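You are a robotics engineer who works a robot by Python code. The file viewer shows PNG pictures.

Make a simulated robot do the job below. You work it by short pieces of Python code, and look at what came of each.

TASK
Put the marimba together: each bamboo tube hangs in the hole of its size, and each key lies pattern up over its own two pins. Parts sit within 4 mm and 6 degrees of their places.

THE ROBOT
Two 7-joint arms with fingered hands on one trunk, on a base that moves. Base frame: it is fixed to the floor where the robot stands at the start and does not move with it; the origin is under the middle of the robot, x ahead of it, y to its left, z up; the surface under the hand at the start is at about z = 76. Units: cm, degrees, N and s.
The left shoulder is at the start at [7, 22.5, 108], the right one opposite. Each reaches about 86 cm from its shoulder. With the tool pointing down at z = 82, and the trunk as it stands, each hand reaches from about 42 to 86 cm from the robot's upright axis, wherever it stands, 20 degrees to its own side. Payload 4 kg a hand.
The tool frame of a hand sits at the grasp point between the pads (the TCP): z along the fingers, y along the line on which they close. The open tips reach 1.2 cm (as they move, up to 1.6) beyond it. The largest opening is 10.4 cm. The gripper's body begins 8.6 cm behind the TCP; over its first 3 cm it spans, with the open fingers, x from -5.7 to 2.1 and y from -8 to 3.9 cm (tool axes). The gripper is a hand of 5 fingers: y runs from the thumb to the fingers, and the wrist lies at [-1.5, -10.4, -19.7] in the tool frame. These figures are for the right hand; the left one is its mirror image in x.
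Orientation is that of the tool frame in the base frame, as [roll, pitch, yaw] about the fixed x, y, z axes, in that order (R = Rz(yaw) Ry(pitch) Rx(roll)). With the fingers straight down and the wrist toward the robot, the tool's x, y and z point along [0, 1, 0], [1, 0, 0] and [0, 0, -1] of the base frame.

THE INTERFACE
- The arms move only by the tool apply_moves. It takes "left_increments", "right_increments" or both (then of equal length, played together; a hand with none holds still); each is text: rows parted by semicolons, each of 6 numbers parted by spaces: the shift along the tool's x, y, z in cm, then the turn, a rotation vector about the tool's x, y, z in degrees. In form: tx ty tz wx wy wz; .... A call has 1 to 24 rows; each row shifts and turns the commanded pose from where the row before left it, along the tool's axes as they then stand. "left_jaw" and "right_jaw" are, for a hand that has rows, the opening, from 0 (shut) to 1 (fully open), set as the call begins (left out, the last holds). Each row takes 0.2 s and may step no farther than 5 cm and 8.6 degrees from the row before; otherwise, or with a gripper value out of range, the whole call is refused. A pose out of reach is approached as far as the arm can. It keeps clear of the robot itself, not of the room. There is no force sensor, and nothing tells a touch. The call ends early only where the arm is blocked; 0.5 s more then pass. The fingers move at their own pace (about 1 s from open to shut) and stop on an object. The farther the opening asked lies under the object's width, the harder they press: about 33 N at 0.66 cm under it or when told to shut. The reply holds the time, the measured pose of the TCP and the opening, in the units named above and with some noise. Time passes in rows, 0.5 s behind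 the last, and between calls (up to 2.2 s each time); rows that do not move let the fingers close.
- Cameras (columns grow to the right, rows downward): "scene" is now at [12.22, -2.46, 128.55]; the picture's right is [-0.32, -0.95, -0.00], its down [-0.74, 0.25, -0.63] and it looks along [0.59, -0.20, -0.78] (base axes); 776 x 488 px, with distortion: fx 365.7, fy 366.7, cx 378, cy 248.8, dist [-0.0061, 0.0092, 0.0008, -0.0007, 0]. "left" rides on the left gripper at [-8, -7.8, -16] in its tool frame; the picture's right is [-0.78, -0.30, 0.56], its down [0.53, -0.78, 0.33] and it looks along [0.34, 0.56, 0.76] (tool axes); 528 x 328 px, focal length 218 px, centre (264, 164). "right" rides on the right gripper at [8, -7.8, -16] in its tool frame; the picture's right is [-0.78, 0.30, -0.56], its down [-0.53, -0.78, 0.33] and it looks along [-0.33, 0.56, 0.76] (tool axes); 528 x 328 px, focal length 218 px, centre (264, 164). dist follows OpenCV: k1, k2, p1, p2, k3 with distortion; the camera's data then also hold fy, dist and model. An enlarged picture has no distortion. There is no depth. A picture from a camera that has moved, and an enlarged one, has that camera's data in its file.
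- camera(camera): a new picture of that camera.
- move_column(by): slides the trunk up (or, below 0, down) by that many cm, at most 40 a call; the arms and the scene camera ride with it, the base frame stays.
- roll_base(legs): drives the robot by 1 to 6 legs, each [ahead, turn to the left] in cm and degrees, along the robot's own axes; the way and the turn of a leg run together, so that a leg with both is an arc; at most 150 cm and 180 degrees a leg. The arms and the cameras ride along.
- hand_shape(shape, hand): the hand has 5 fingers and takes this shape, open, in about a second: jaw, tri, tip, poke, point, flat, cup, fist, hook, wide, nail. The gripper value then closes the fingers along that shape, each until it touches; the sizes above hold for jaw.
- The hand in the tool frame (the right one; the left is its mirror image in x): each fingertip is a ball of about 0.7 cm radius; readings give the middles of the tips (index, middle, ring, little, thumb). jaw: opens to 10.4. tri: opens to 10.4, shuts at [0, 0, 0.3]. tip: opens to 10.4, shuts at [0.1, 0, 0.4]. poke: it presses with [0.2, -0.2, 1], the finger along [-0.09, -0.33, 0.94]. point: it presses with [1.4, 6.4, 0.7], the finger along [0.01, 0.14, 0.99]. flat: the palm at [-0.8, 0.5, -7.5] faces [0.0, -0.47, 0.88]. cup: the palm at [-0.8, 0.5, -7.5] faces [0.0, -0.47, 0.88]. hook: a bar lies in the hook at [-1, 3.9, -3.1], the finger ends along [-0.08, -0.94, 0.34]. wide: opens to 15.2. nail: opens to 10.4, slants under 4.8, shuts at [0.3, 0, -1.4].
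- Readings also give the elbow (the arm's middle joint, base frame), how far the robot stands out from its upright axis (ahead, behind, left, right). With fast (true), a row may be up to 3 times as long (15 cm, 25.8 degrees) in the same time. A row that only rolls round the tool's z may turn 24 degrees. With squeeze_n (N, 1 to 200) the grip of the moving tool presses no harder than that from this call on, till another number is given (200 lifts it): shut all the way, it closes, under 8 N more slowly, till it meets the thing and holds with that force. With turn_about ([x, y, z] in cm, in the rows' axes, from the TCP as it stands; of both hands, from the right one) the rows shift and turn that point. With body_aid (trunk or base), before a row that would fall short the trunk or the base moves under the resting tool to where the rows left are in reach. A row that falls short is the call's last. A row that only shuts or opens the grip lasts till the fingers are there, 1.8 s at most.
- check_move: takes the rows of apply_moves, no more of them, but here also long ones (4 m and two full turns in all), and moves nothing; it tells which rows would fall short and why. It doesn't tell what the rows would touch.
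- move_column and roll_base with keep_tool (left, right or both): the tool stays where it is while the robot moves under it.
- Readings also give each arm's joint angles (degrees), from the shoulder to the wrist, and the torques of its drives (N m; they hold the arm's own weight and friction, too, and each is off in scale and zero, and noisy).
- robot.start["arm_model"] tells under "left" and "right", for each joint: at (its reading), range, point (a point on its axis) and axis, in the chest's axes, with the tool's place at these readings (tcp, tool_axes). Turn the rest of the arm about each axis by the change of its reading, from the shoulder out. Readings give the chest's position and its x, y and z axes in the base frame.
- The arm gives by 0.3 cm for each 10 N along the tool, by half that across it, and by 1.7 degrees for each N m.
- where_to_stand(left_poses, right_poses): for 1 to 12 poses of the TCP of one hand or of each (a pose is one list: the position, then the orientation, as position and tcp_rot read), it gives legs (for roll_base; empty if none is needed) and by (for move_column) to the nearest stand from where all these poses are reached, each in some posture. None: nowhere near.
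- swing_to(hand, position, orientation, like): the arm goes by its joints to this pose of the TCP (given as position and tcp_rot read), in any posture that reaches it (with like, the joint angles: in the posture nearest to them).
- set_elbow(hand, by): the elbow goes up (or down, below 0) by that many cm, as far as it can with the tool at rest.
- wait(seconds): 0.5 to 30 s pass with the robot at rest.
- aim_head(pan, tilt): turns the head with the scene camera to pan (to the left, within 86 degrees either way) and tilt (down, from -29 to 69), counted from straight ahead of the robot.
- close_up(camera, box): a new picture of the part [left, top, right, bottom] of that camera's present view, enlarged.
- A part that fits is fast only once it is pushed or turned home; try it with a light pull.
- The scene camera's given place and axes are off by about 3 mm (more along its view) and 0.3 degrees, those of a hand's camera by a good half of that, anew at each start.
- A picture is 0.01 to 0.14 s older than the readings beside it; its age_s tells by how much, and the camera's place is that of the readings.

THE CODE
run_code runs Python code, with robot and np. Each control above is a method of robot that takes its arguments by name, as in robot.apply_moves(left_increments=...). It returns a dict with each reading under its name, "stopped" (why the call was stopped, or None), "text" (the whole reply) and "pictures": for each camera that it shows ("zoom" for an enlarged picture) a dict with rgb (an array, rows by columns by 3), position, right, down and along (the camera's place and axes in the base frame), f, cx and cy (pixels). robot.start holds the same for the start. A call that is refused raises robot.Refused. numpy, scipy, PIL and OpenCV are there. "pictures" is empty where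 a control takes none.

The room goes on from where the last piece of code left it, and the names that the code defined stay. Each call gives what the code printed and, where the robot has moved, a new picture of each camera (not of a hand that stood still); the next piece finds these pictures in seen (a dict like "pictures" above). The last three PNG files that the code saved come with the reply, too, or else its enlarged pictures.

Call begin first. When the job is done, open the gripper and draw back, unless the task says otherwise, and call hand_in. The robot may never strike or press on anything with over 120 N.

Request:
begin()

```text
The code runs in /workdir/runs/start0.
time_s: 0.0
left_position: [60.88, -4.11, 109.99]
left_tcp_rot: [179.9, 0.0, 90.0]
left_finger_gap: 10.33
left_shape: jaw
left_fingertips: [[-0.55, 5.75, 0.28], [1.09, 5.83, 0.43], [2.75, 6.07, 0.0], [4.27, 5.73, -1.95], [-0.03, -5.8, 0.19]]
left_joint angles: [85.1, -11.0, -33.5, 70.0, 19.6, -115.2, 39.4]
left_joint torques: [17.86, -1.19, 4.14, 4.17, -0.49, 0.67, -0.03]
left_elbow: [39.16, 15.13, 106.88]
right_position: [42.03, -44.35, 106.32]
right_tcp_rot: [-180.0, -0.1, 90.1]
right_finger_gap: 10.36
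right_shape: jaw
right_fingertips: [[0.6, 5.81, 0.29], [-1.03, 5.9, 0.36], [-2.88, 5.87, 0.06], [-4.32, 5.66, -1.84], [-0.03, -5.93, 0.25]]
right_joint angles: [18.4, 84.8, 21.6, 113.7, 86.6, -94.7, 21.8]
right_joint torques: [6.81, 18.3, 6.54, -0.47, -0.43, 0.57, 0.0]
right_elbow: [9.22, -55.44, 106.31]
trunk travel left (down, up): [-57.5, 36.5]
robot x, y, heading: [0.28, 0.01, 0.2]
stands out: [68.5, 27.0, 30.8, 62.1]
chest position: [0.0, 0.03, 108.04]
chest axes: [[1.0, 0.0, -0.0002], [0.0, 1.0, 0.0002], [0.0002, -0.0002, 1.0]]
head pan, tilt: [-18.6, 51.1]
at 0 s; pictures: scene, right, left
```

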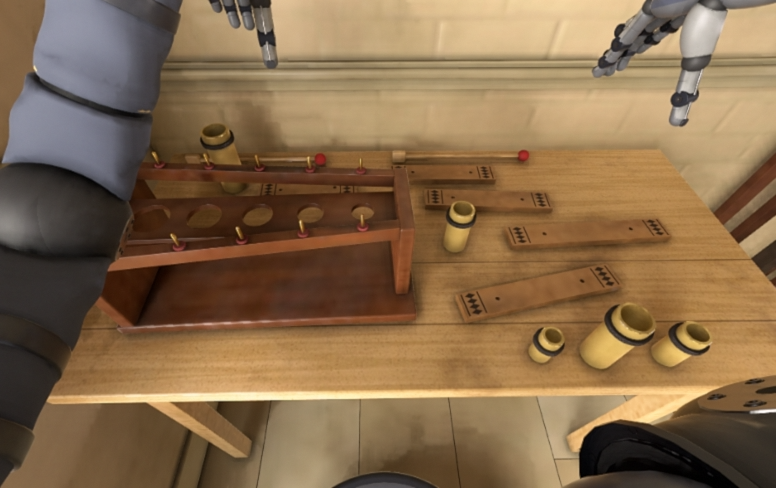

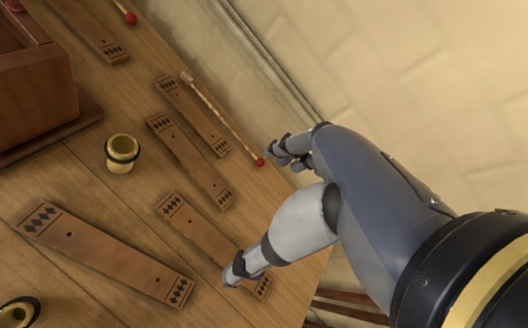

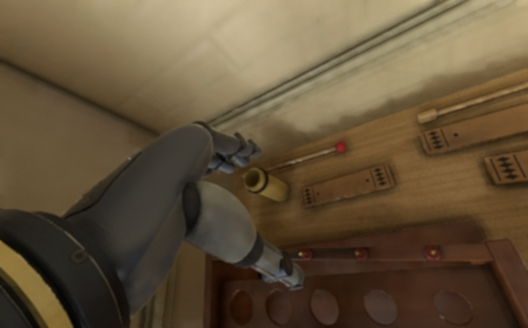

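```python
import json
s=robot.start
print(s.keys())
print(json.dumps(s['arm_model'],default=str)[:4000])
for k,v in s['pictures'].items():
    print(k,{a:(b if a!='rgb' else b.shape) for a,b in v.items()})
r=robot.close_up(camera='scene',box=[80,100,430,340])
print(r['text'])
r2=robot.close_up(camera='scene',box=[400,130,740,380])
print({a:(b if a!='rgb' else b.shape) for a,b in r2['pictures']['zoom'].items()})
```

```text
dict_keys(['stopped', 'text', 'time_s', 'left_position', 'left_tcp_rot', 'left_finger_gap', 'left_shape', 'left_fingertips', 'left_joint angles', 'left_joint torques', 'left_elbow', 'right_position', 'right_tcp_rot', 'right_finger_gap', 'right_shape', 'right_fingertips', 'right_joint angles', 'right_joint torques', 'right_elbow', 'trunk travel left (down, up)', 'robot x, y, heading', 'stands out', 'chest position', 'chest axes', 'head pan, tilt', 'pictures', 'arm_model'])
{"left": {"at": [85.1, -10.99, -33.5, 69.96, 19.64, -115.17, 39.39], "range": [[-66.0, 170.0], [-23.0, 147.0], [-147.0, 147.0], [2.0, 144.0], [-164.0, 164.0], [-115.0, 115.0], [-172.0, 172.0]], "point": [[6.98, 15.52, 0.0], [6.98, 22.52, 0.0], [16.67, 20.64, -0.82], [39.19, 15.15, -1.08], [44.06, 9.47, 5.74], [50.46, -2.64, 21.77], [53.77, -2.63, 17.37]], "axis": [[0.0, -1.0, 0.0002], [0.0852, 0.0002, 0.9964], [-0.9781, 0.1907, 0.0836], [-0.2054, -0.8187, -0.5361], [-0.3034, 0.5741, -0.7605], [-0.5062, -0.7733, -0.3819], [-0.6017, -0.0006, 0.7987]], "slides": [false, false, false, false, false, false, false], "tcp": [60.9, -4.12, 2.04], "tool_axes": [[-0.0008, 1.0, 0.0001], [1.0, 0.0008, -0.0002], [-0.0002, 0.0001, -1.0]]}, "right": {"at": [18.4, 84.78, 21.62, 113.69, 86.64, -94.68, 21.76], "range": [[-66.0, 170.0], [-23.0, 147.0], [-147.0, 147.0], [2.0, 144.0], [-164.0, 164.0], [-115.0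, 115.0], [-172.0, 172.0]], "point": [[6.98, -15.48, 0.01], [6.98, -22.48, 0.01], [7.27, -32.33, -0.84], [9.46, -55.41, -1.54], [16.98, -53.59, 4.99], [31.52, -45.8, 18.11], [34.83, -45.8, 13.72]], "axis": [[0.0, -1.0, 0.0002], [-0.9488, -0.0001, -0.3159], [0.0287, -0.9959, -0.086], [-0.642, -0.0843, 0.762], [0.6901, 0.3696, 0.6223], [0.2959, -0.9287, 0.2234], [0.602, -0.0003, -0.7985]], "slides": [false, false, false, false, false, false, false], "tcp": [41.97, -44.31, -1.62], "tool_axes": [[0.0001, 1.0, -0.0002], [1.0, -0.0001, 0.0003], [0.0003, -0.0002, -1.0]]}}
scene {'position': array([ 12.22,  -2.46, 128.55]), 'right': array([-3.191e-01, -9.477e-01, -2.000e-04]), 'down': array([-0.7378,  0.2485, -0.6276]), 'along': array([ 0.5948, -0.2001, -0.7785]), 'f': 365.7, 'cx': 378.0, 'cy': 248.8, 'fy': 366.7, 'dist': array([-0.0061,  0.0092,  0.0008, -0.0007,  0.    ]), 'model': 'radial', 'age_s': 0.03, 'rgb': (488, 776, 3)}
right {'position': array([ 34.37, -36.48, 122.22]), 'right': array([ 0.2951, -0.7759,  0.5577]), 'down': array([-0.7769, -0.5346, -0.3326]), 'along': array([ 0.5562, -0.3351, -0.7605]), 'f': 218.4, 'cx': 264.0, 'cy': 164.0, 'age_s': 0.046, 'rgb': (328, 528, 3)}
left {'position': array([ 53.24, -12.19, 125.88]), 'right': array([-0.2951, -0.7763, -0.557 ]), 'down': array([-0.7776,  0.5338, -0.3321]), 'along': array([ 0.5552,  0.3351, -0.7612]), 'f': 218.4, 'cx': 264.0, 'cy': 164.0, 'age_s': 0.026, 'rgb': (328, 528, 3)}
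2.03 times; it has an f, cx and cy of its own
{'position': array([ 12.22,  -2.46, 128.55]), 'right': array([-3.191e-01, -9.477e-01, -2.000e-04]), 'down': array([-0.7378,  0.2485, -0.6276]), 'along': array([ 0.5948, -0.2001, -0.7785]), 'f': 713.7, 'cx': 13.4, 'cy': 231.9, 'age_s': 0.03, 'rgb': (487, 776, 3)}
at 0 s; pictures: 002_zoom.png, 003_zoom.png
```

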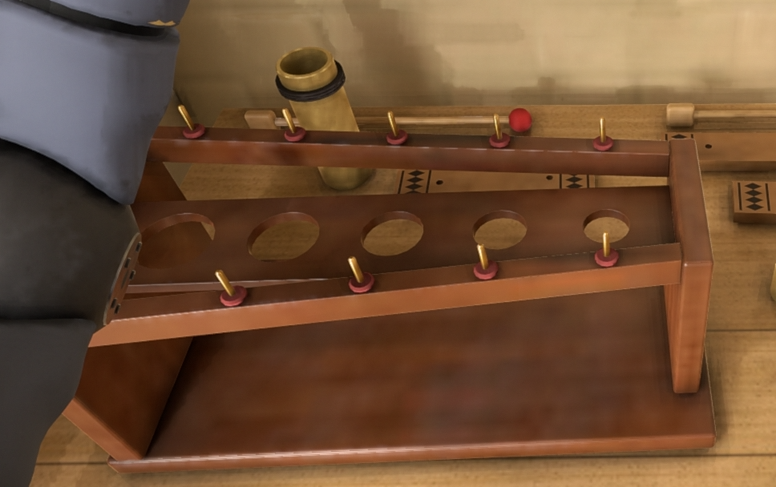

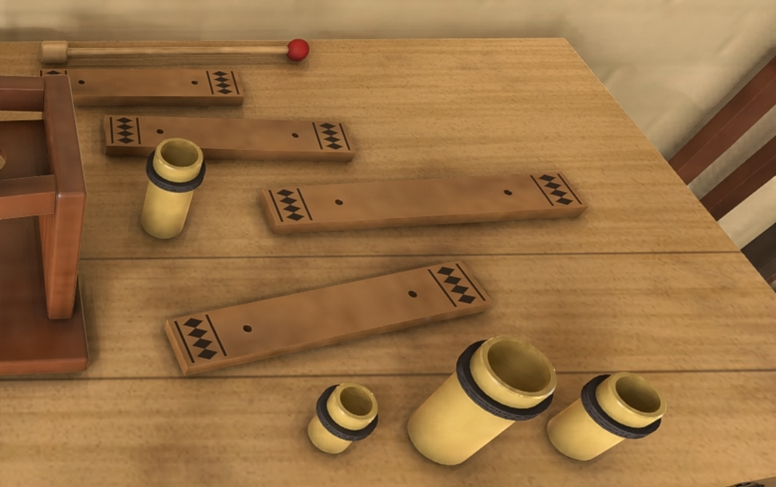

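```python
import cv2, numpy as np
from scipy.spatial.transform import Rotation as Rot
from PIL import Image, ImageDraw
np.set_printoptions(precision=2,suppress=True,linewidth=150)
def ray(p,u,v):
    fx=p['f']; fy=p.get('fy',fx)
    if 'dist' in p and p['dist'] is not None:
        K=np.array([[fx,0,p['cx']],[0,fy,p['cy']],[0,0,1.]])
        xy=cv2.undistortPoints(np.array([[[u,v]]],float),K,np.array(p['dist'],float))[0,0]
    else: xy=[(u-p['cx'])/fx,(v-p['cy'])/fy]
    d=np.array(p['right'])*xy[0]+np.array(p['down'])*xy[1]+np.array(p['along'])
    return np.array(p['position'],float),d/np.linalg.norm(d)
def onz(p,u,v,z):
    o,d=ray(p,u,v); return o+d*(z-o[2])/d[2]
def proj(p,P):
    P=np.atleast_2d(np.array(P,float))-np.array(p['position'])
    x=P@p['right'];y=P@p['down'];z=P@p['along']
    x=x/z;y=y/z
    fx=p['f']; fy=p.get('fy',fx)
    if 'dist' in p and p['dist'] is not None:
        k1,k2,p1,p2,k3=p['dist']; r2=x*x+y*y; c=1+k1*r2+k2*r2**2+k3*r2**3
        x,y=x*c+2*p1*x*y+p2*(r2+2*x*x), y*c+p1*(r2+2*y*y)+2*p2*x*y
    return np.squeeze(np.c_[x*fx+p['cx'],y*fy+p['cy']])
def tri(obs):
    A=np.zeros((3,3));b=np.zeros(3);rs=[]
    for p,u,v in obs:
        o,d=ray(p,u,v); M=np.eye(3)-np.outer(d,d); A+=M;b+=M@o;rs.append((o,M))
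    X=np.linalg.solve(A,b)
    return X,[round(float(np.linalg.norm(M@(X-o))),2) for o,M in rs]
S0=s['pictures']['scene'];R0=s['pictures']['right'];L0=s['pictures']['left']
Z1=r['pictures']['zoom'];Z2=r2['pictures']['zoom']
for n,uv in dict(fl=(50,403),fr=(700,393),br=(657,150),bl=(200,150),base_fl=(120,333),base_fr=(415,322),t1=(540,355),t2=(598,355),t3=(668,355),t4=(455,245),t5=(234,186)).items():
    print(n,onz(S0,*uv,76))
print(tri([(Z2,298,49),(R0,259,162)]))
print(tri([(Z1,520,120),(L0,341,148)]))
print(tri([(Z1,603,143),(L0,433,253)]))
print(tri([(Z2,247,328),(R0,69,234)]))
print(tri([(Z2,412,294),(R0,157,280)]))
print(tri([(Z2,178,152),(R0,122,146)]))
```

```text
fl [41.07 35.37 76.  ]
fr [ 13.5  -50.49  76.  ]
br [ 59.71 -88.05  76.  ]
bl [94.13 14.3  76.  ]
base_fl [49.3  27.43 76.  ]
base_fr [ 36.36 -16.79  76.  ]
t1 [ 25.32 -32.48  76.  ]
t2 [ 22.55 -40.72  76.  ]
t3 [ 19.24 -50.65  76.  ]
t4 [ 48.65 -29.85  76.  ]
t5 [78.57  7.77 76.  ]
(array([ 65.48, -54.18,  78.75]), [0.27, 0.27])
(array([ 79.26, -11.27,  77.95]), [0.23, 0.23])
(array([ 53.44, -13.52,  94.  ]), [0.18, 0.18])
(array([ 35.57, -30.52,  77.53]), [0.27, 0.27])
(array([ 34.03, -45.48,  77.64]), [0.36, 0.36])
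(array([ 48.61, -29.38,  85.84]), [0.02, 0.02])
at 0 s; pictures: none, as the robot has not moved
```

```python
def save(p,name,scale=1):
    im=Image.fromarray(p['rgb'] if isinstance(p,dict) else p)
    if scale!=1: im=im.resize((int(im.width*scale),int(im.height*scale)),Image.LANCZOS)
    im.save(name)
a=robot.aim_head(pan=45,tilt=35); print(a['text']); 
print(a['pictures'].keys())
A1=robot.camera(camera='scene')['pictures']['scene']; save(A1,'a1.png')
robot.aim_head(pan=-70,tilt=45)
A2=robot.camera(camera='scene')['pictures']['scene']; save(A2,'a2.png')
robot.aim_head(pan=-10,tilt=69)
A3=robot.camera(camera='scene')['pictures']['scene']; save(A3,'a3.png')
```

```text
time_s: 1.7
left_position: [60.87, -4.1, 109.99]
left_tcp_rot: [179.9, 0.0, 90.0]
left_finger_gap: 10.33
left_shape: jaw
left_fingertips: [[-0.55, 5.75, 0.28], [1.09, 5.83, 0.43], [2.75, 6.07, 0.0], [4.27, 5.73, -1.95], [-0.03, -5.8, 0.19]]
left_joint angles: [85.1, -11.0, -33.5, 70.0, 19.6, -115.2, 39.4]
left_joint torques: [17.73, -1.1, 4.19, 4.09, -0.51, 0.65, 0.0]
left_elbow: [39.16, 15.13, 106.88]
right_position: [42.03, -44.36, 106.32]
right_tcp_rot: [-180.0, -0.1, 90.1]
right_finger_gap: 10.36
right_shape: jaw
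right_fingertips: [[0.6, 5.81, 0.29], [-1.03, 5.9, 0.36], [-2.88, 5.87, 0.06], [-4.32, 5.66, -1.84], [-0.03, -5.93, 0.25]]
right_joint angles: [18.4, 84.8, 21.6, 113.7, 86.6, -94.7, 21.8]
right_joint torques: [6.46, 18.25, 6.64, -0.53, -0.38, 0.57, 0.01]
right_elbow: [9.22, -55.44, 106.31]
trunk travel left (down, up): [-57.5, 36.5]
robot x, y, heading: [0.28, 0.01, 0.2]
stands out: [68.5, 27.0, 30.8, 62.1]
chest position: [0.0, 0.03, 108.04]
chest axes: [[1.0, 0.0, -0.0001], [0.0, 1.0, 0.0002], [0.0001, -0.0002, 1.0]]
head pan, tilt: [44.9, 35.0]
dict_keys([])
at 6 s; pictures: scene, a1.png, a2.png, a3.png
```

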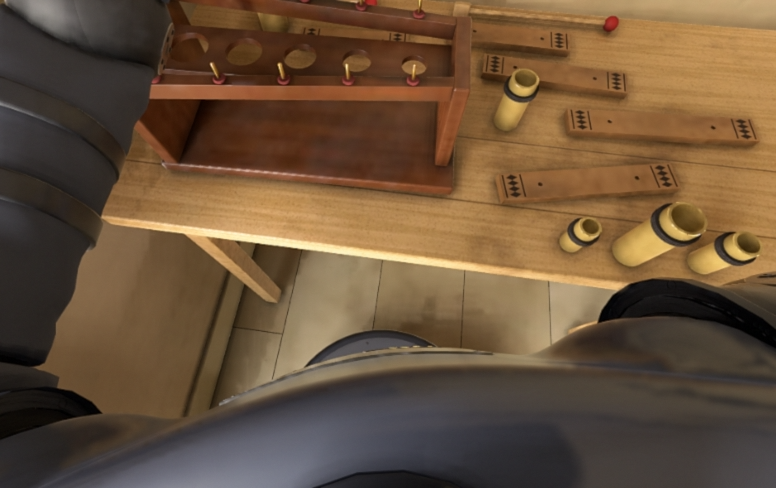

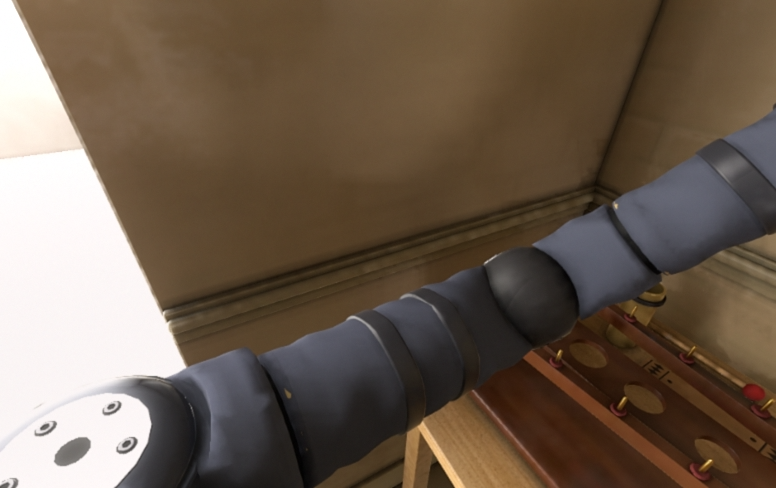

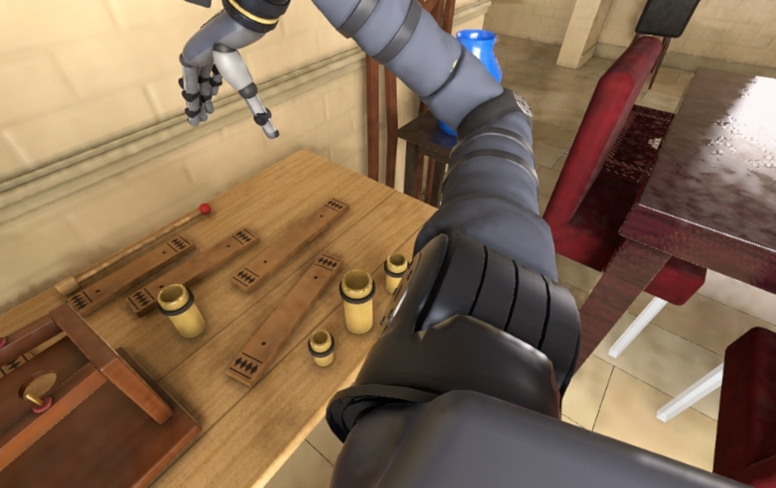

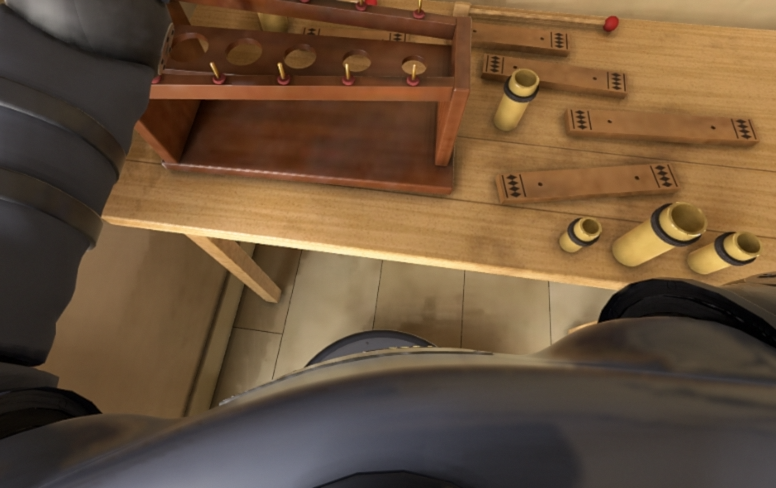

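```python
TH=np.radians(-17.8)
ea=np.array([np.cos(TH),np.sin(TH),0]); el=np.array([-np.sin(TH),np.cos(TH),0]); ez=np.array([0,0,1.])
RT=np.c_[ea,el,ez]
def T(P): return np.array(P,float)@RT
def B(a,l,z): return RT@np.array([a,l,z],float)
for uv in [(210,410),(245,260)]: print('left wall floor',T(onz(A3,*uv,0)))
print('table fl',T(onz(A3,103,216,76)), T(onz(A1,420,425,76)))
print('base front',T(onz(A3,370,331,30)))
for n,uv in dict(fl=(50,403),fr=(700,393),br=(657,150),bl=(200,150),base_fl=(120,333),base_fr=(415,322),t1=(540,355),t2=(598,355),t3=(668,355),t4=(455,245),t5=(234,186)).items():
    print(n,T(onz(S0,*uv,76)))
for uv in [(300,150),(438,208)]: print(T(onz(A2,*uv,76)))
# wall molding
for uv in [(165,312),(597,186)]:
    o,d=ray(A1,*uv); print(T(o),T(d))
for uv in [(165,62),(600,62)]:
    o,d=ray(S0,*uv); o=T(o);d=T(d); print(o+d*(84.5-o[0])/d[0])
```

```text
left wall floor [-2.26 54.27  0.  ]
left wall floor [48.13 56.76  0.  ]
table fl [29.42 47.52 76.  ] [28.74 33.69 76.  ]
base front [24.59  6.35 30.  ]
fl [28.29 46.24 76.  ]
fr [ 28.29 -43.94  76.  ]
br [ 83.77 -65.58  76.  ]
bl [85.25 42.39 76.  ]
base_fl [38.56 41.19 76.  ]
base_fr [39.75 -4.87 76.  ]
t1 [ 34.04 -23.18  76.  ]
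t2 [ 33.92 -31.88  76.  ]
t3 [ 33.8  -42.35  76.  ]
t4 [ 55.45 -13.55  76.  ]
t5 [72.44 31.41 76.  ]
[ 84.16 -64.57  76.  ]
[ 39.77 -66.14  76.  ]
[  8.82   9.32 130.87] [-0.16  0.78 -0.61]
[  8.82   9.32 130.87] [ 0.81  0.46 -0.37]
[84.5  41.04 96.55]
[ 84.5  -42.79  96.06]
at 6 s; pictures: none, as the robot has not moved
```

```python
from scipy.optimize import least_squares
AM=s['arm_model']
ST={k:v for k,v in s.items() if k not in('pictures','arm_model')}
def upd(r):
    for k,v in r.items():
        if k not in ('pictures',): ST[k]=v
    return r
def fk(h,q,full=False):
    m=AM[h]; R=np.eye(3); t=np.zeros(3); pts=[]
    for i in range(7):
        p=np.array(m['point'][i]); ax=np.array(m['axis'][i]); ax=ax/np.linalg.norm(ax)
        pts.append(R@p+t)
        Ri=Rot.from_rotvec(ax*np.radians(q[i]-m['at'][i])).as_matrix()
        t=t+R@(p-Ri@p); R=R@Ri
    P=R@np.array(m['tcp'])+t; Q=R@np.array(m['tool_axes']).T
    return (P,Q,np.array(pts)) if full else (P,Q)
def chest(): return np.array(ST['chest position'],float),np.array(ST['chest axes'],float).T
def pose(h):
    return np.array(ST[h+'_position'],float),Rot.from_euler('xyz',ST[h+'_tcp_rot'],degrees=True).as_matrix()
def eul(R): return [float(x) for x in Rot.from_matrix(R).as_euler('xyz',degrees=True)]
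def Rz(d): return Rot.from_euler('z',d,degrees=True).as_matrix()
def Rx(d): return Rot.from_euler('x',d,degrees=True).as_matrix()
def Ry(d): return Rot.from_euler('y',d,degrees=True).as_matrix()
RD=np.array([[0,1,0],[1,0,0],[0,0,-1.]]).T
def ori(yaw,tilt=0,side=0):
    # yaw: direction of tool y (thumb->fingers) in the table frame; tilt about tool x; side about tool y
    return RT@Rz(yaw)@RD@Rx(tilt)@Ry(side)
def mkrows(P0,R0,P1,R1,step=3.0,astep=6.0,nmin=1):
    rv=Rot.from_matrix(R0.T@R1).as_rotvec()
    n=max(nmin,int(np.ceil(np.linalg.norm(P1-P0)/step)),int(np.ceil(np.degrees(np.linalg.norm(rv))/astep)))
    rows=[];R=R0.copy()
    for i in range(n):
        d=R.T@((P1-P0)/n); rows.append(np.r_[d,np.degrees(rv/n)]); R=R@Rot.from_rotvec(rv/n).as_matrix()
    return rows
def txt(rows): return '; '.join(' '.join('%.4f'%x for x in r) for r in rows)
def show(h):
    P,R=pose(h); Rt=RT.T@R
    print(h,'T',T(P),'y',Rt[:,1],'z',Rt[:,2],'gap',ST[h+'_finger_gap'],'q',ST[h+'_joint angles'],'elbowT',T(ST[h+'_elbow']),'chest z',ST['chest position'][2],'stop',ST.get('stopped'))
def check(h,P1,R1):
    P0,R0=pose(h); rows=mkrows(P0,R0,np.array(P1,float),R1,step=5,astep=10)
    if len(rows)>24: rows=mkrows(P0,R0,np.array(P1,float),R1,step=10,astep=20)
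    return robot.check_move(**{h+'_increments':txt(rows)})['text']
def go(h,P1,R1=None,step=3.0,astep=6.0,jaw=None,quiet=False,nmin=1,**kw):
    P0,R0=pose(h)
    if R1 is None: R1=R0
    rows=mkrows(P0,R0,np.array(P1,float),R1,step,astep,nmin)
    for i in range(0,len(rows),24):
        a={h+'_increments':txt(rows[i:i+24])}
        if jaw is not None: a[h+'_jaw']=jaw
        r=upd(robot.apply_moves(**a,**kw))
        if r['stopped']: print('STOPPED',r['stopped']); break
    if not quiet: show(h)
    return r
upd(robot.aim_head(pan=-5,tilt=51))
for h in ('left','right'):
    P,Q,pts=fk(h,ST[h+'_joint angles'],True); c,C=chest(); print(c+C@P,pose(h)[0]); show(h)
print(check('left',B(52,22,135),ori(17.8)))
print(check('left',B(45,30,125),ori(0)))
```

```text
[ 60.89  -4.09 110.08] [ 60.87  -4.11 109.99]
left T [ 59.21  14.69 109.99] y [0.95 0.31 0.  ] z [ 0.  0. -1.] gap 10.33 q [85.1, -11.0, -33.5, 70.0, 19.6, -115.2, 39.4] elbowT [ 32.66  26.38 106.88] chest z 108.04 stop None
[ 41.97 -44.29 106.4 ] [ 42.03 -44.36 106.32]
right T [ 53.58 -29.39 106.32] y [ 0.95  0.31 -0.  ] z [-0.  0. -1.] gap 10.36 q [18.4, 84.8, 21.6, 113.7, 86.6, -94.7, 21.8] elbowT [ 25.73 -49.97 106.31] chest z 108.04 stop None
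every row is in reach
left fingertips at the last pose, as now bent (base frame): [[62.1, 4.4, 134.7], [62.2, 6.1, 134.6], [62.3, 7.8, 135.0], [62.0, 9.3, 136.9], [50.4, 5.0, 134.9]]
every row is in reach
left fingertips at the last pose, as now bent (base frame): [[57.4, 12.4, 124.7], [58.0, 14.0, 124.6], [58.7, 15.6, 125.0], [58.8, 17.1, 126.9], [46.5, 16.5, 124.9]]
at 7 s; pictures: scene
```

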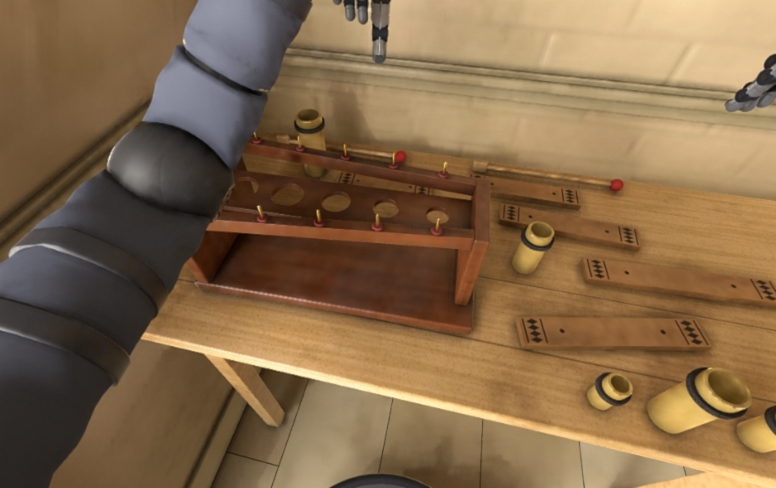

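```python
def ik(h,P,R,q0,cP=None,cR=None,elb=None,wq=1e-3):
    if cP is None: cP,cR=chest()
    Pc=cR.T@(np.array(P,float)-cP); Rc=cR.T@R
    rg=np.array(AM[h]['range'],float); q0=np.clip(np.array(q0,float),rg[:,0]+1.01,rg[:,1]-1.01)
    def f(q):
        p,Q,pts=fk(h,q,True)
        r=[p-Pc,Rot.from_matrix(Rc.T@Q).as_rotvec()*20,wq*(q-q0)]
        if elb is not None: r.append(0.01*((cP+cR@pts[3])-elb))
        return np.concatenate(r)
    o=least_squares(f,q0,bounds=(rg[:,0]+1,rg[:,1]-1),max_nfev=100)
    p,Q,pts=fk(h,o.x,True)
    return o.x,float(np.linalg.norm(o.fun[:6])),(cP+pts@cR.T)
for h in ('left','right'):
    P,Q,pts=fk(h,ST[h+'_joint angles'],True)
    print(np.linalg.norm(pts[3]-pts[1]),np.linalg.norm(pts[5]-pts[3]),Q.T@(pts[5]-P),Q.T@(pts[6]-P))
c,C=chest()
for q in ([0,5,0,100,0,0,0],[-20,5,0,120,0,0,0],[-20,5,0,120,0,-60,0],[0,0,0,0,0,0,0],[-20,5,-20,130,0,-60,0]):
    P,Q,pts=fk('left',q,True); print(q,'tcp',T(c+C@P),'elb',T(c+C@pts[3]),'wr',T(c+C@pts[5]),'y',(RT.T@C@Q)[:,1],'z',(RT.T@C@Q)[:,2])
print(ST['text'])
```

```text
33.06005747121441 31.07441902517853 [  1.49 -10.44 -19.73] [  1.5   -7.13 -15.33]
33.05960987212256 31.066351291606583 [ -1.49 -10.44 -19.73] [ -1.49  -7.14 -15.34]
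[0, 5, 0, 100, 0, 0, 0] tcp [51.99 41.5  78.78] elb [ 0.78 26.96 75.17] wr [30.28 36.12 78.57] y [0.46 0.06 0.89] z [ 0.84  0.31 -0.45]
[-20, 5, 0, 120, 0, 0, 0] tcp [41.58 36.51 80.03] elb [-10.04  23.48  76.46] wr [19.72 31.78 79.83] y [0.46 0.06 0.89] z [ 0.85  0.28 -0.45]
[-20, 5, 0, 120, 0, -60, 0] tcp [30.68 35.03 60.6 ] elb [-10.04  23.48  76.46] wr [19.72 31.78 79.83] y [0.96 0.27 0.05] z [ 0.03  0.09 -1.  ]
[0, 0, 0, 0, 0, 0, 0] tcp [-3.15 21.1  21.99] elb [ 1.66 24.22 75.04] wr [-0.25 23.61 44.03] y [ 0.76  0.24 -0.6 ] z [-0.57 -0.18 -0.8 ]
[-20, 5, -20, 130, 0, -60, 0] tcp [34.27 18.9  68.01] elb [-9.96 22.79 76.45] wr [19.92 21.75 84.93] y [ 0.98 -0.04  0.22] z [ 0.22 -0.05 -0.98]
time_s: 7.0
left_position: [60.87, -4.11, 109.99]
left_tcp_rot: [179.9, 0.0, 90.0]
left_finger_gap: 10.33
left_shape: jaw
left_fingertips: [[-0.55, 5.75, 0.28], [1.09, 5.83, 0.43], [2.75, 6.07, 0.0], [4.27, 5.73, -1.95], [-0.03, -5.8, 0.19]]
left_joint angles: [85.1, -11.0, -33.5, 70.0, 19.6, -115.2, 39.4]
left_joint torques: [17.82, -1.35, 4.29, 4.38, -0.52, 0.67, -0.04]
left_elbow: [39.16, 15.13, 106.88]
right_position: [42.03, -44.36, 106.32]
right_tcp_rot: [-180.0, -0.1, 90.1]
right_finger_gap: 10.36
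right_shape: jaw
right_fingertips: [[0.6, 5.81, 0.29], [-1.03, 5.9, 0.36], [-2.88, 5.87, 0.06], [-4.32, 5.66, -1.84], [-0.03, -5.93, 0.25]]
right_joint angles: [18.4, 84.8, 21.6, 113.7, 86.6, -94.7, 21.8]
right_joint torques: [6.82, 18.21, 6.36, -0.39, -0.35, 0.6, -0.06]
right_elbow: [9.22, -55.44, 106.31]
trunk travel left (down, up): [-57.5, 36.5]
robot x, y, heading: [0.28, 0.01, 0.2]
stands out: [68.5, 27.0, 30.8, 62.1]
chest position: [0.0, 0.03, 108.04]
chest axes: [[1.0, 0.0, -0.0002], [0.0, 1.0, 0.0002], [0.0002, -0.0002, 1.0]]
head pan, tilt: [-5.0, 51.1]
at 7 s; pictures: none, as the robot has not moved
```

```python
VIEWS=[]
def snap(cam,box=None):
    if box is None: r=robot.camera(camera=cam); return r['pictures'][cam]
    r=robot.close_up(camera=cam,box=[int(round(x)) for x in box]); return r['pictures']['zoom']
S1=seen['scene']
upd(robot.move_column(by=22)); show('left'); show('right')
for tgt,R in ((B(36,33,108),ori(10,0)),(B(40,33,112),ori(10,-20)),(B(40,33,112),ori(10,20))):
    print((RT.T@R)[:,2],ik('left',tgt,R,[0,5,0,100,0,-60,0])[:2])
    print(check('left',tgt,R))
```

```text
left T [ 59.27  14.64 131.85] y [0.95 0.31 0.  ] z [ 0.  0. -1.] gap 10.33 q [85.1, -11.0, -33.5, 70.0, 19.6, -115.2, 39.4] elbowT [ 32.55  26.51 128.8 ] chest z 129.98 stop None
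right T [ 53.63 -29.46 128.35] y [ 0.95  0.31 -0.  ] z [-0.  0. -1.] gap 10.36 q [18.3, 84.8, 21.7, 113.6, 86.7, -94.6, 21.7] elbowT [ 26.04 -49.78 128.35] chest z 129.98 stop None
[ 0.  0. -1.] (array([  22.36,   22.62,   -9.41,  136.62,   25.99, -114.  ,   20.99]), 0.0006583170022410563)
every row is in reach
left fingertips at the last pose, as now bent (base frame): [[50.0, 19.1, 107.9], [50.4, 20.7, 107.8], [50.7, 22.4, 108.2], [50.6, 23.9, 110.1], [38.5, 21.2, 108.0]]
[ 0.34  0.06 -0.94] (array([  16.97,    4.99,   -1.15,  140.9 ,    9.78, -100.32,    1.64]), 0.00023858676527444803)
every row is in reach
left fingertips at the last pose, as now bent (base frame): [[53.6, 17.9, 113.9], [53.9, 19.5, 113.8], [54.1, 21.2, 114.2], [53.4, 22.8, 115.9], [42.7, 19.9, 110.0]]
[-0.34 -0.06 -0.94] (array([  56.46,   37.61,  -38.  ,  113.  ,   59.51, -114.  ,   42.97]), 0.0007650394186258267)
every row is in reach
left fingertips at the last pose, as now bent (base frame): [[53.4, 17.9, 109.9], [53.7, 19.6, 109.8], [54.1, 21.2, 110.1], [54.7, 22.6, 112.0], [42.6, 20.0, 114.0]]
at 10 s; pictures: scene, right, left
```

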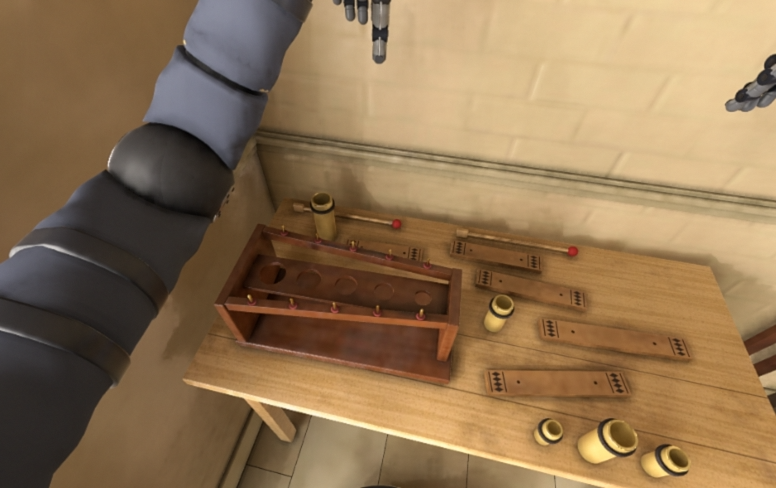

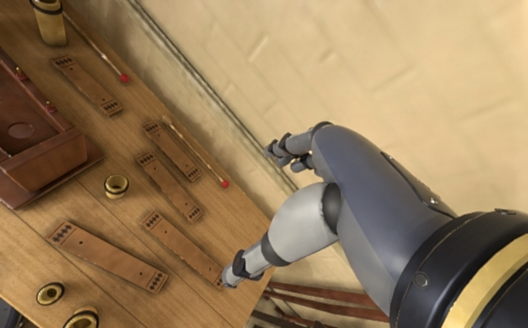

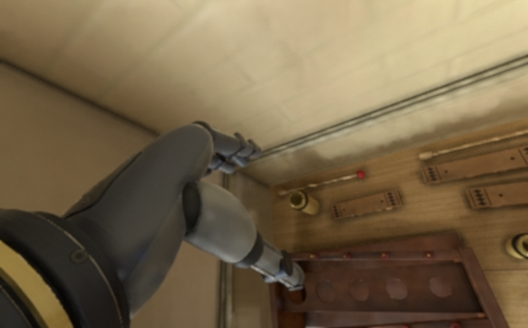

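```python
S2=seen['scene'];L2=seen['left'];R2=seen['right']
V={}
V['s2a']=snap('scene',[210,185,360,340])
V['s2b']=snap('scene',[320,225,480,345])
V['l2']=snap('left',[270,170,500,328])
```

```text
at 10 s; pictures: 020_zoom.png, 021_zoom.png, 022_zoom.png
```

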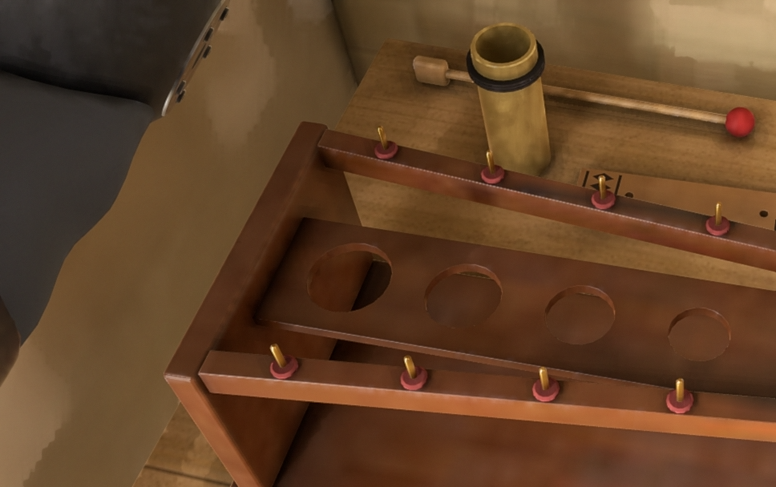

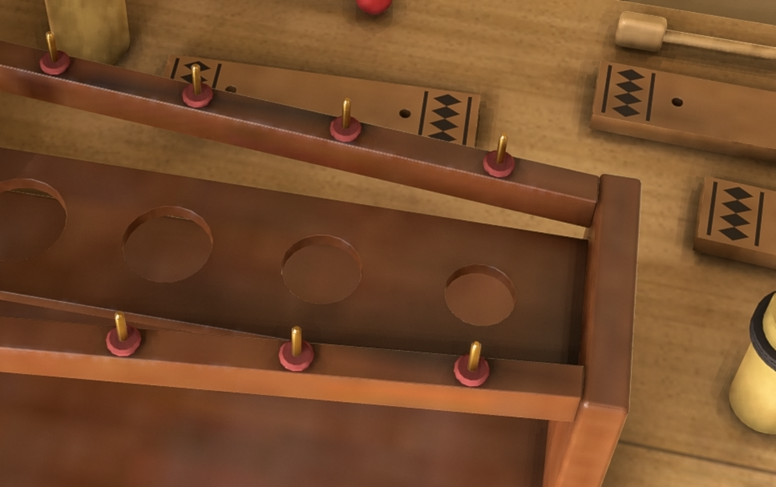

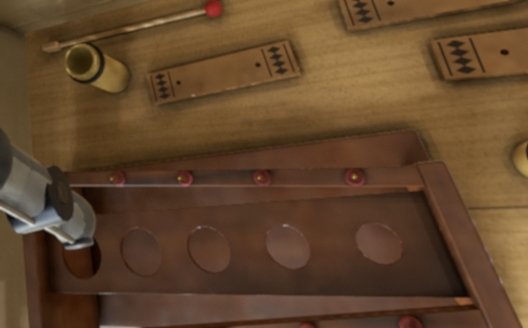

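```python
a,b,l2=V['s2a'],V['s2b'],V['l2']
def pt(n,obs):
    X,e=tri(obs); print(n,T(X),e); return X
pt('B1 tip',[(a,382,128),(Z1,181,106)])
pt('B2 tip',[(a,489,153),(Z1,286,110),(l2,114,179)])
pt('B3 tip',[(a,602,178),(Z1,390,113),(l2,182,178)])
pt('B4 tip',[(a,719,204),(Z1,496,115),(l2,260,177)])
pt('B5 tip',[(b,503,137),(Z1,602,119),(l2,353,176)])
pt('B5 wash',[(b,499,161),(Z1,603,141),(l2,355,177)])
pt('F2 tip',[(a,408,358),(Z1,221,272)])
pt('F3 tip',[(a,543,369),(Z1,352,259)])
pt('F4 tip',[(b,296,328),(Z1,480,247)])
pt('F5 tip',[(b,476,343),(Z1,607,235)])
pt('H2',[(a,463,294),(Z1,283,237),(l2,141,251)])
pt('H3',[(a,580,314),(Z1,392,233),(l2,208,249)])
pt('H4',[(b,321,269),(Z1,499,230),(l2,288,246)])
pt('H5',[(b,479,295),(Z1,606,227),(l2,379,243)])
pt('K5 a',[(a,628,195),(Z1,440,182),(l2,178,82)])
pt('K5 b',[(b,404,113),(l2,257,63)])
pt('t5 top',[(a,503,46),(Z1,307,62),(l2,80,61)])
V['s2c']=snap('scene',[440,220,620,335])
V['s2d']=snap('scene',[480,305,700,410])
V['s2e']=snap('scene',[520,400,700,488])
```

```text
B1 tip [56.04 32.55 96.81] [0.06, 0.06]
B2 tip [55.92 25.48 96.44] [0.09, 0.06, 0.14]
B3 tip [55.59 18.14 96.35] [0.13, 0.03, 0.16]
B4 tip [55.25 10.79 96.32] [0.2, 0.13, 0.31]
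B5 tip [54.89  3.45 96.14] [0.25, 0.19, 0.42]
B5 wash [54.83  3.4  94.3 ] [0.2, 0.13, 0.32]
F2 tip [40.79 24.86 96.49] [0.01, 0.01]
F3 tip [41.74 17.56 96.48] [0.03, 0.03]
F4 tip [42.9  10.3  96.15] [0.05, 0.05]
F5 tip [44.07  2.82 95.82] [0.01, 0.01]
H2 [48.54 25.42 91.38] [0.14, 0.04, 0.16]
H3 [48.81 18.03 91.34] [0.2, 0.08, 0.28]
H4 [49.11 10.62 91.18] [0.17, 0.06, 0.2]
H5 [49.4   3.22 91.07] [0.19, 0.13, 0.31]
K5 a [69.24 20.78 77.71] [0.2, 0.23, 0.42]
K5 b [70.14  9.89 77.2 ] [0.35, 0.35]
t5 top [71.78 30.69 89.93] [0.17, 0.29, 0.42]
at 10 s; pictures: 023_zoom.png, 024_zoom.png, 025_zoom.png
```

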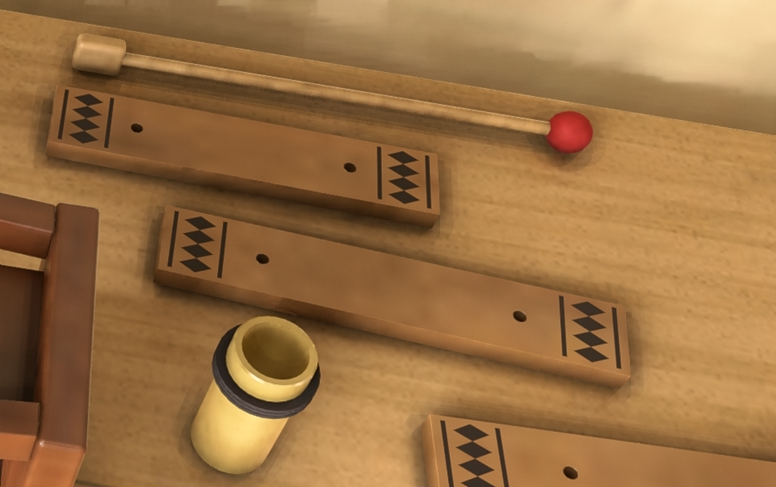

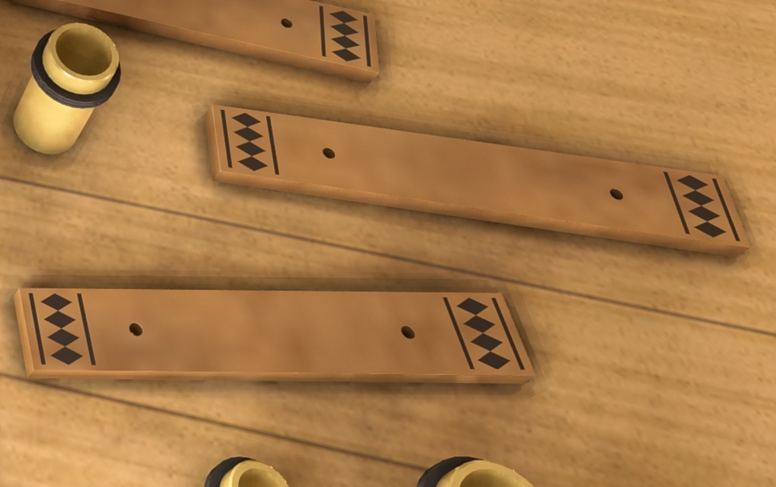

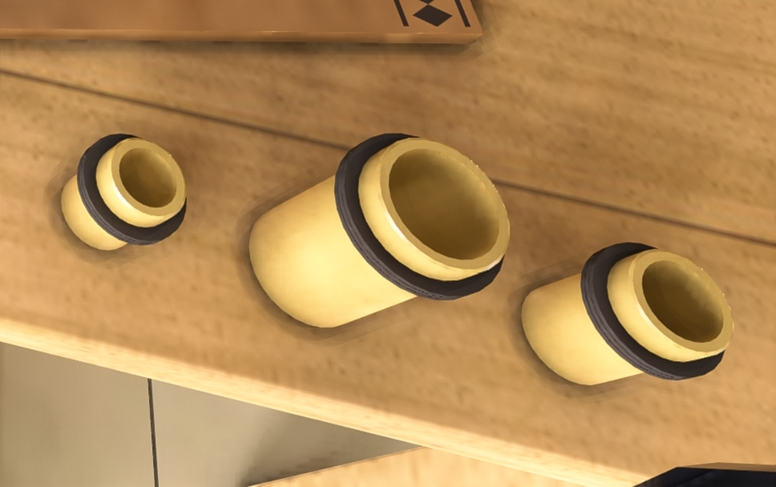

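```python
c_,d_,e_=V['s2c'],V['s2d'],V['s2e']
K={}
K['K4']=[pt('K4a',[(c_,137,128),(Z2,81,82)]),pt('K4b',[(c_,350,167),(Z2,195,82)])]
K['K3']=[pt('K3a',[(c_,262,259),(Z2,160,131)]),pt('K3b',[(c_,519,316),(Z2,295,135)])]
K['K2']=[pt('K2a',[(d_,329,153),(Z2,339,202)]),pt('K2b',[(d_,616,194),(Z2,508,192)])]
K['K1']=[pt('K1a',[(d_,136,329),(Z2,247,328)]),pt('K1b',[(d_,408,332),(Z2,412,294)])]
zk=77.5
for n,p,u1,u2 in (('K4',c_,(137,128),(350,167)),('K3',c_,(262,259),(519,316)),('K2',d_,(329,153),(616,194)),('K1',d_,(136,329),(408,332))):
    A_,B_=onz(p,*u1,zk),onz(p,*u2,zk); print(n,T(A_),T(B_),np.linalg.norm(A_-B_))
print('K5',np.linalg.norm(onz(b,231,90,zk)-onz(b,404,113,zk)))
print('F1',T(onz(a,274,347,96.4)))
def dia(p,u1,u2,z): return round(float(np.linalg.norm(onz(p,*u1,z)-onz(p,*u2,z))),2)
print('holes',dia(a,(307,280),(393,273),91.2),dia(a,(425,297),(502,291),91.2),dia(a,(545,316),(616,312),91.2),dia(b,(281,269),(362,269),91.2),dia(b,(444,295),(515,295),91.2))
pt('t1 top',[(e_,149,178),(Z2,357,401)])
pt('t2 top',[(e_,445,205),(Z2,519,366)])
pt('t3 top',[(e_,682,299),(Z2,637,395)])
pt('t4 top',[(c_,276,351),(Z2,178,153)])
```

```text
K4a [74.17 -6.95 77.95] [0.07, 0.07]
K4b [ 73.96 -19.38  77.97] [0.02, 0.02]
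K3a [ 66.08 -14.4   78.13] [0.03, 0.03]
K3b [ 65.6  -28.24  77.84] [0.03, 0.03]
K2a [ 56.45 -30.02  77.82] [0.04, 0.04]
K2b [ 57.41 -46.47  77.89] [0.03, 0.03]
K1a [ 42.79 -18.31  77.86] [0.06, 0.06]
K1b [ 46.16 -33.33  77.51] [0.05, 0.05]
K4 [74.56 -7.08 77.5 ] [ 74.36 -19.55  77.5 ] 12.47005835860509
K3 [ 66.54 -14.58  77.5 ] [ 65.83 -28.41  77.5 ] 13.845545686110746
K2 [ 56.63 -30.2   77.5 ] [ 57.64 -46.77  77.5 ] 16.60034945330975
K1 [ 42.92 -18.47  77.5 ] [ 46.13 -33.37  77.5 ] 15.248589680320917
K5 11.01466541557283
F1 [39.86 32.31 96.4 ]
holes 5.33 4.75 4.34 3.79 3.28
t1 top [ 34.06 -22.87  82.43] [0.03, 0.03]
t2 top [ 33.86 -31.28  87.62] [0.05, 0.05]
t3 top [ 33.78 -41.64  83.44] [0.01, 0.01]
t4 top [ 55.03 -13.16  85.96] [0.11, 0.11]
at 10 s; pictures: none, as the robot has not moved
```

```python
FE={ 'k1a':B(56.5,-30.1,77.7),'k1b':B(57.5,-46.6,77.7),'k2a':B(42.85,-18.4,77.7),'k2b':B(46.1,-33.35,77.7),
 'k3a':B(66.3,-14.5,77.7),'k3b':B(65.7,-28.3,77.7),'k4a':B(74.4,-7.0,77.7),'k4b':B(74.2,-19.45,77.7),'k5a':B(69.3,20.8,77.7),'k5b':B(70,9.9,77.7),
 'B1':B(56.3,32.7,94.5),'B2':B(55.9,25.45,94.5),'B3':B(55.55,18.1,94.5),'B4':B(55.2,10.8,94.4),'B5':B(54.85,3.4,94.3),
 'F1':B(39.8,32.2,94.5),'F2':B(40.8,24.86,94.5),'F3':B(41.8,17.56,94.5),'F4':B(42.9,10.3,94.4),'F5':B(44.0,2.85,94.3)}
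def zoom_at(cam,full,P,z=6):
    H,W=full['rgb'].shape[:2]
    if (np.array(P)-full['position'])@full['along']<3: return None
    u,v=proj(full,P)
    if not(8<u<W-8 and 8<v<H-8): return None
    w,h=W/z,H/z
    x0=np.clip(u-w/2,0,W-w);y0=np.clip(v-h/2,0,H-h)
    return snap(cam,[x0,y0,x0+w,y0+h])
def detect(p,P,kind,tol=1.2):
    im=p['rgb'].astype(np.float32); u,v=proj(p,P); d=(np.array(P)-p['position'])@p['along']; ppc=p['f']/d
    rad=int((tol+1.2)*ppc); H,W=im.shape[:2]
    x0,y0,x1,y1=max(0,int(u-rad)),max(0,int(v-rad)),min(W,int(u+rad)),min(H,int(v+rad))
    if x1-x0<10 or y1-y0<10: return None
    c=cv2.GaussianBlur(im[y0:y1,x0:x1],(0,0),0.8)
    if kind=='hole':
        g=c[...,0]; bg=cv2.morphologyEx(g,cv2.MORPH_CLOSE,cv2.getStructuringElement(cv2.MORPH_ELLIPSE,(int(1.3*ppc)|1,)*2))
        m=(g/np.maximum(bg,1)<0.70); amin,amax=0.10,0.65
    else:
        Rr,G,Bb=c[...,0],c[...,1],c[...,2]
        m=((Bb-G)/np.maximum(Rr,1)>-0.035)&(Rr>1.55*G)&(Rr>45); amin,amax=0.6,3.2
        m=cv2.morphologyEx(m.astype(np.uint8),cv2.MORPH_OPEN,np.ones((3,3),np.uint8))
        m=cv2.morphologyEx(m,cv2.MORPH_CLOSE,cv2.getStructuringElement(cv2.MORPH_ELLIPSE,(int(0.5*ppc)|1,)*2))
    cs,_=cv2.findContours(m.astype(np.uint8),cv2.RETR_EXTERNAL,cv2.CHAIN_APPROX_NONE)
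    best=None
    for k in cs:
        hl=cv2.convexHull(k); M=cv2.moments(hl)
        if M['m00']<=0: continue
        A=M['m00']/ppc**2; cx,cy=M['m10']/M['m00']+x0,M['m01']/M['m00']+y0
        bx,by,bw,bh=cv2.boundingRect(hl)
        if bx<=0 or by<=0 or bx+bw>=x1-x0 or by+bh>=y1-y0: continue
        dd=np.hypot(cx-u,cy-v)/ppc
        if amin<A<amax and dd<tol and (best is None or dd<best[0]): best=(dd,cx,cy,A,hl+[x0,y0])
    return best
def tile(p,u,v,rad,hl=None,label='',size=110):
    im=p['rgb'].copy()
    if hl is not None: cv2.polylines(im,[hl.astype(np.int32)],True,(0,255,0),1)
    M=np.array([[size/(2*rad),0,size/2-u*size/(2*rad)],[0,size/(2*rad),size/2-v*size/(2*rad)]])
    t=cv2.warpAffine(im,M,(size,size),flags=cv2.INTER_CUBIC); cv2.putText(t,label,(2,12),0,0.4,(255,255,255),1); return t
def sheet(tiles,name,n=10):
    if not tiles: return
    z=np.zeros_like(tiles[0]); tiles=tiles+[z]*((-len(tiles))%n)
    Image.fromarray(np.vstack([np.hstack(tiles[i:i+n]) for i in range(0,len(tiles),n)])).save(name)
OBS=[];NV=[0]
def cam_only(p): return {k:v for k,v in p.items() if k!='rgb'}
def collect(cam,names=None,corr=None,tol=1.2):
    full=snap(cam); NV[0]+=1; tiles=[]
    for n in (names or FE):
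        P=FE[n]; p=zoom_at(cam,full,P)
        if p is None: continue
        pc=corr(cam,p) if corr else p
        d=detect(pc,P,'hole' if n[0]=='k' else 'wash',tol); ppc=p['f']/((P-p['position'])@p['along'])
        if d is None: tiles.append(tile(p,*proj(pc,P),1.6*ppc,None,'%d %s X'%(NV[0],n))); continue
        OBS.append(dict(cam=cam,view=NV[0],n=n,p=cam_only(p),u=d[1],v=d[2],A=d[3]))
        tiles.append(tile(p,d[1],d[2],1.6*ppc,d[4],'%d %s %.2f'%(NV[0],n,d[3])))
    return tiles
import time; t0=time.time()
tl=collect('scene')+collect('left')+collect('right'); sheet(tl,'t.png'); print(time.time()-t0)
```

```text
30.407394409179688
at 10 s; pictures: t.png
```

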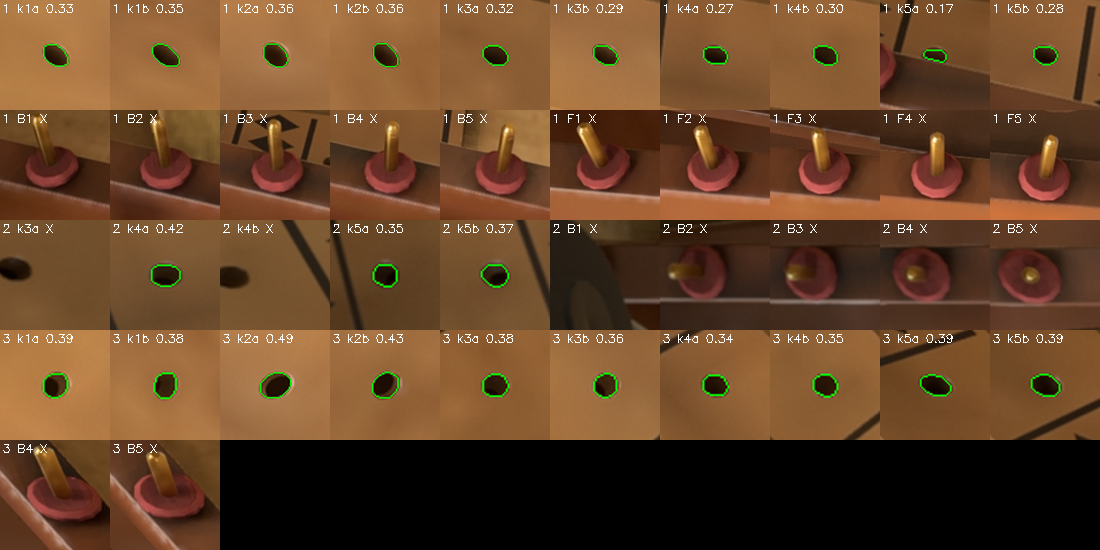

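```python
for i in (10,14,17,19,27,29,40):
    t=tl[i].astype(float); print(i,[t[y,x] for x,y in ((40,62),(70,62),(55,75),(15,60),(95,70),(55,100))])
tiles=[]
for i in list(range(10,20))+[26,27,28,29,40,41]:
    c=cv2.GaussianBlur(tl[i].astype(np.float32),(0,0),1); f=(c[...,2]+0.35*c[...,0]-1.35*c[...,1])/np.maximum(c[...,0],1)
    tiles.append(np.repeat(np.clip(128+f*500,0,255).astype(np.uint8)[...,None],3,2))
sheet(tiles,'t.png')
```

```text
10 [array([79., 34., 28.]), array([102.,  44.,  36.]), array([110.,  51.,  47.]), array([68., 35., 17.]), array([70., 38., 20.]), array([104.,  52.,  23.])]
14 [array([163.,  77.,  68.]), array([91., 40., 32.]), array([173.,  81.,  75.]), array([101.,  65.,  41.]), array([91., 59., 38.]), array([135.,  73.,  40.])]
17 [array([109.,  49.,  42.]), array([111.,  50.,  42.]), array([179.,  82.,  77.]), array([99., 56., 32.]), array([105.,  62.,  35.]), array([182., 108.,  57.])]
19 [array([100.,  43.,  37.]), array([99., 43., 35.]), array([100.,  45.,  38.]), array([80., 52., 36.]), array([74., 47., 28.]), array([193., 111.,  60.])]
27 [array([75., 37., 29.]), array([41., 30., 24.]), array([123.,  62.,  59.]), array([69., 37., 30.]), array([64., 42., 29.]), array([67., 45., 32.])]
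29 [array([103.,  69.,  37.]), array([82., 41., 34.]), array([108.,  48.,  44.]), array([118.,  54.,  48.]), array([94., 62., 44.]), array([97., 60., 41.])]
40 [array([125.,  53.,  48.]), array([95., 44., 37.]), array([153.,  71.,  65.]), array([138.,  83.,  54.]), array([93., 37., 27.]), array([164., 117.,  92.])]
at 10 s; pictures: t.png
```

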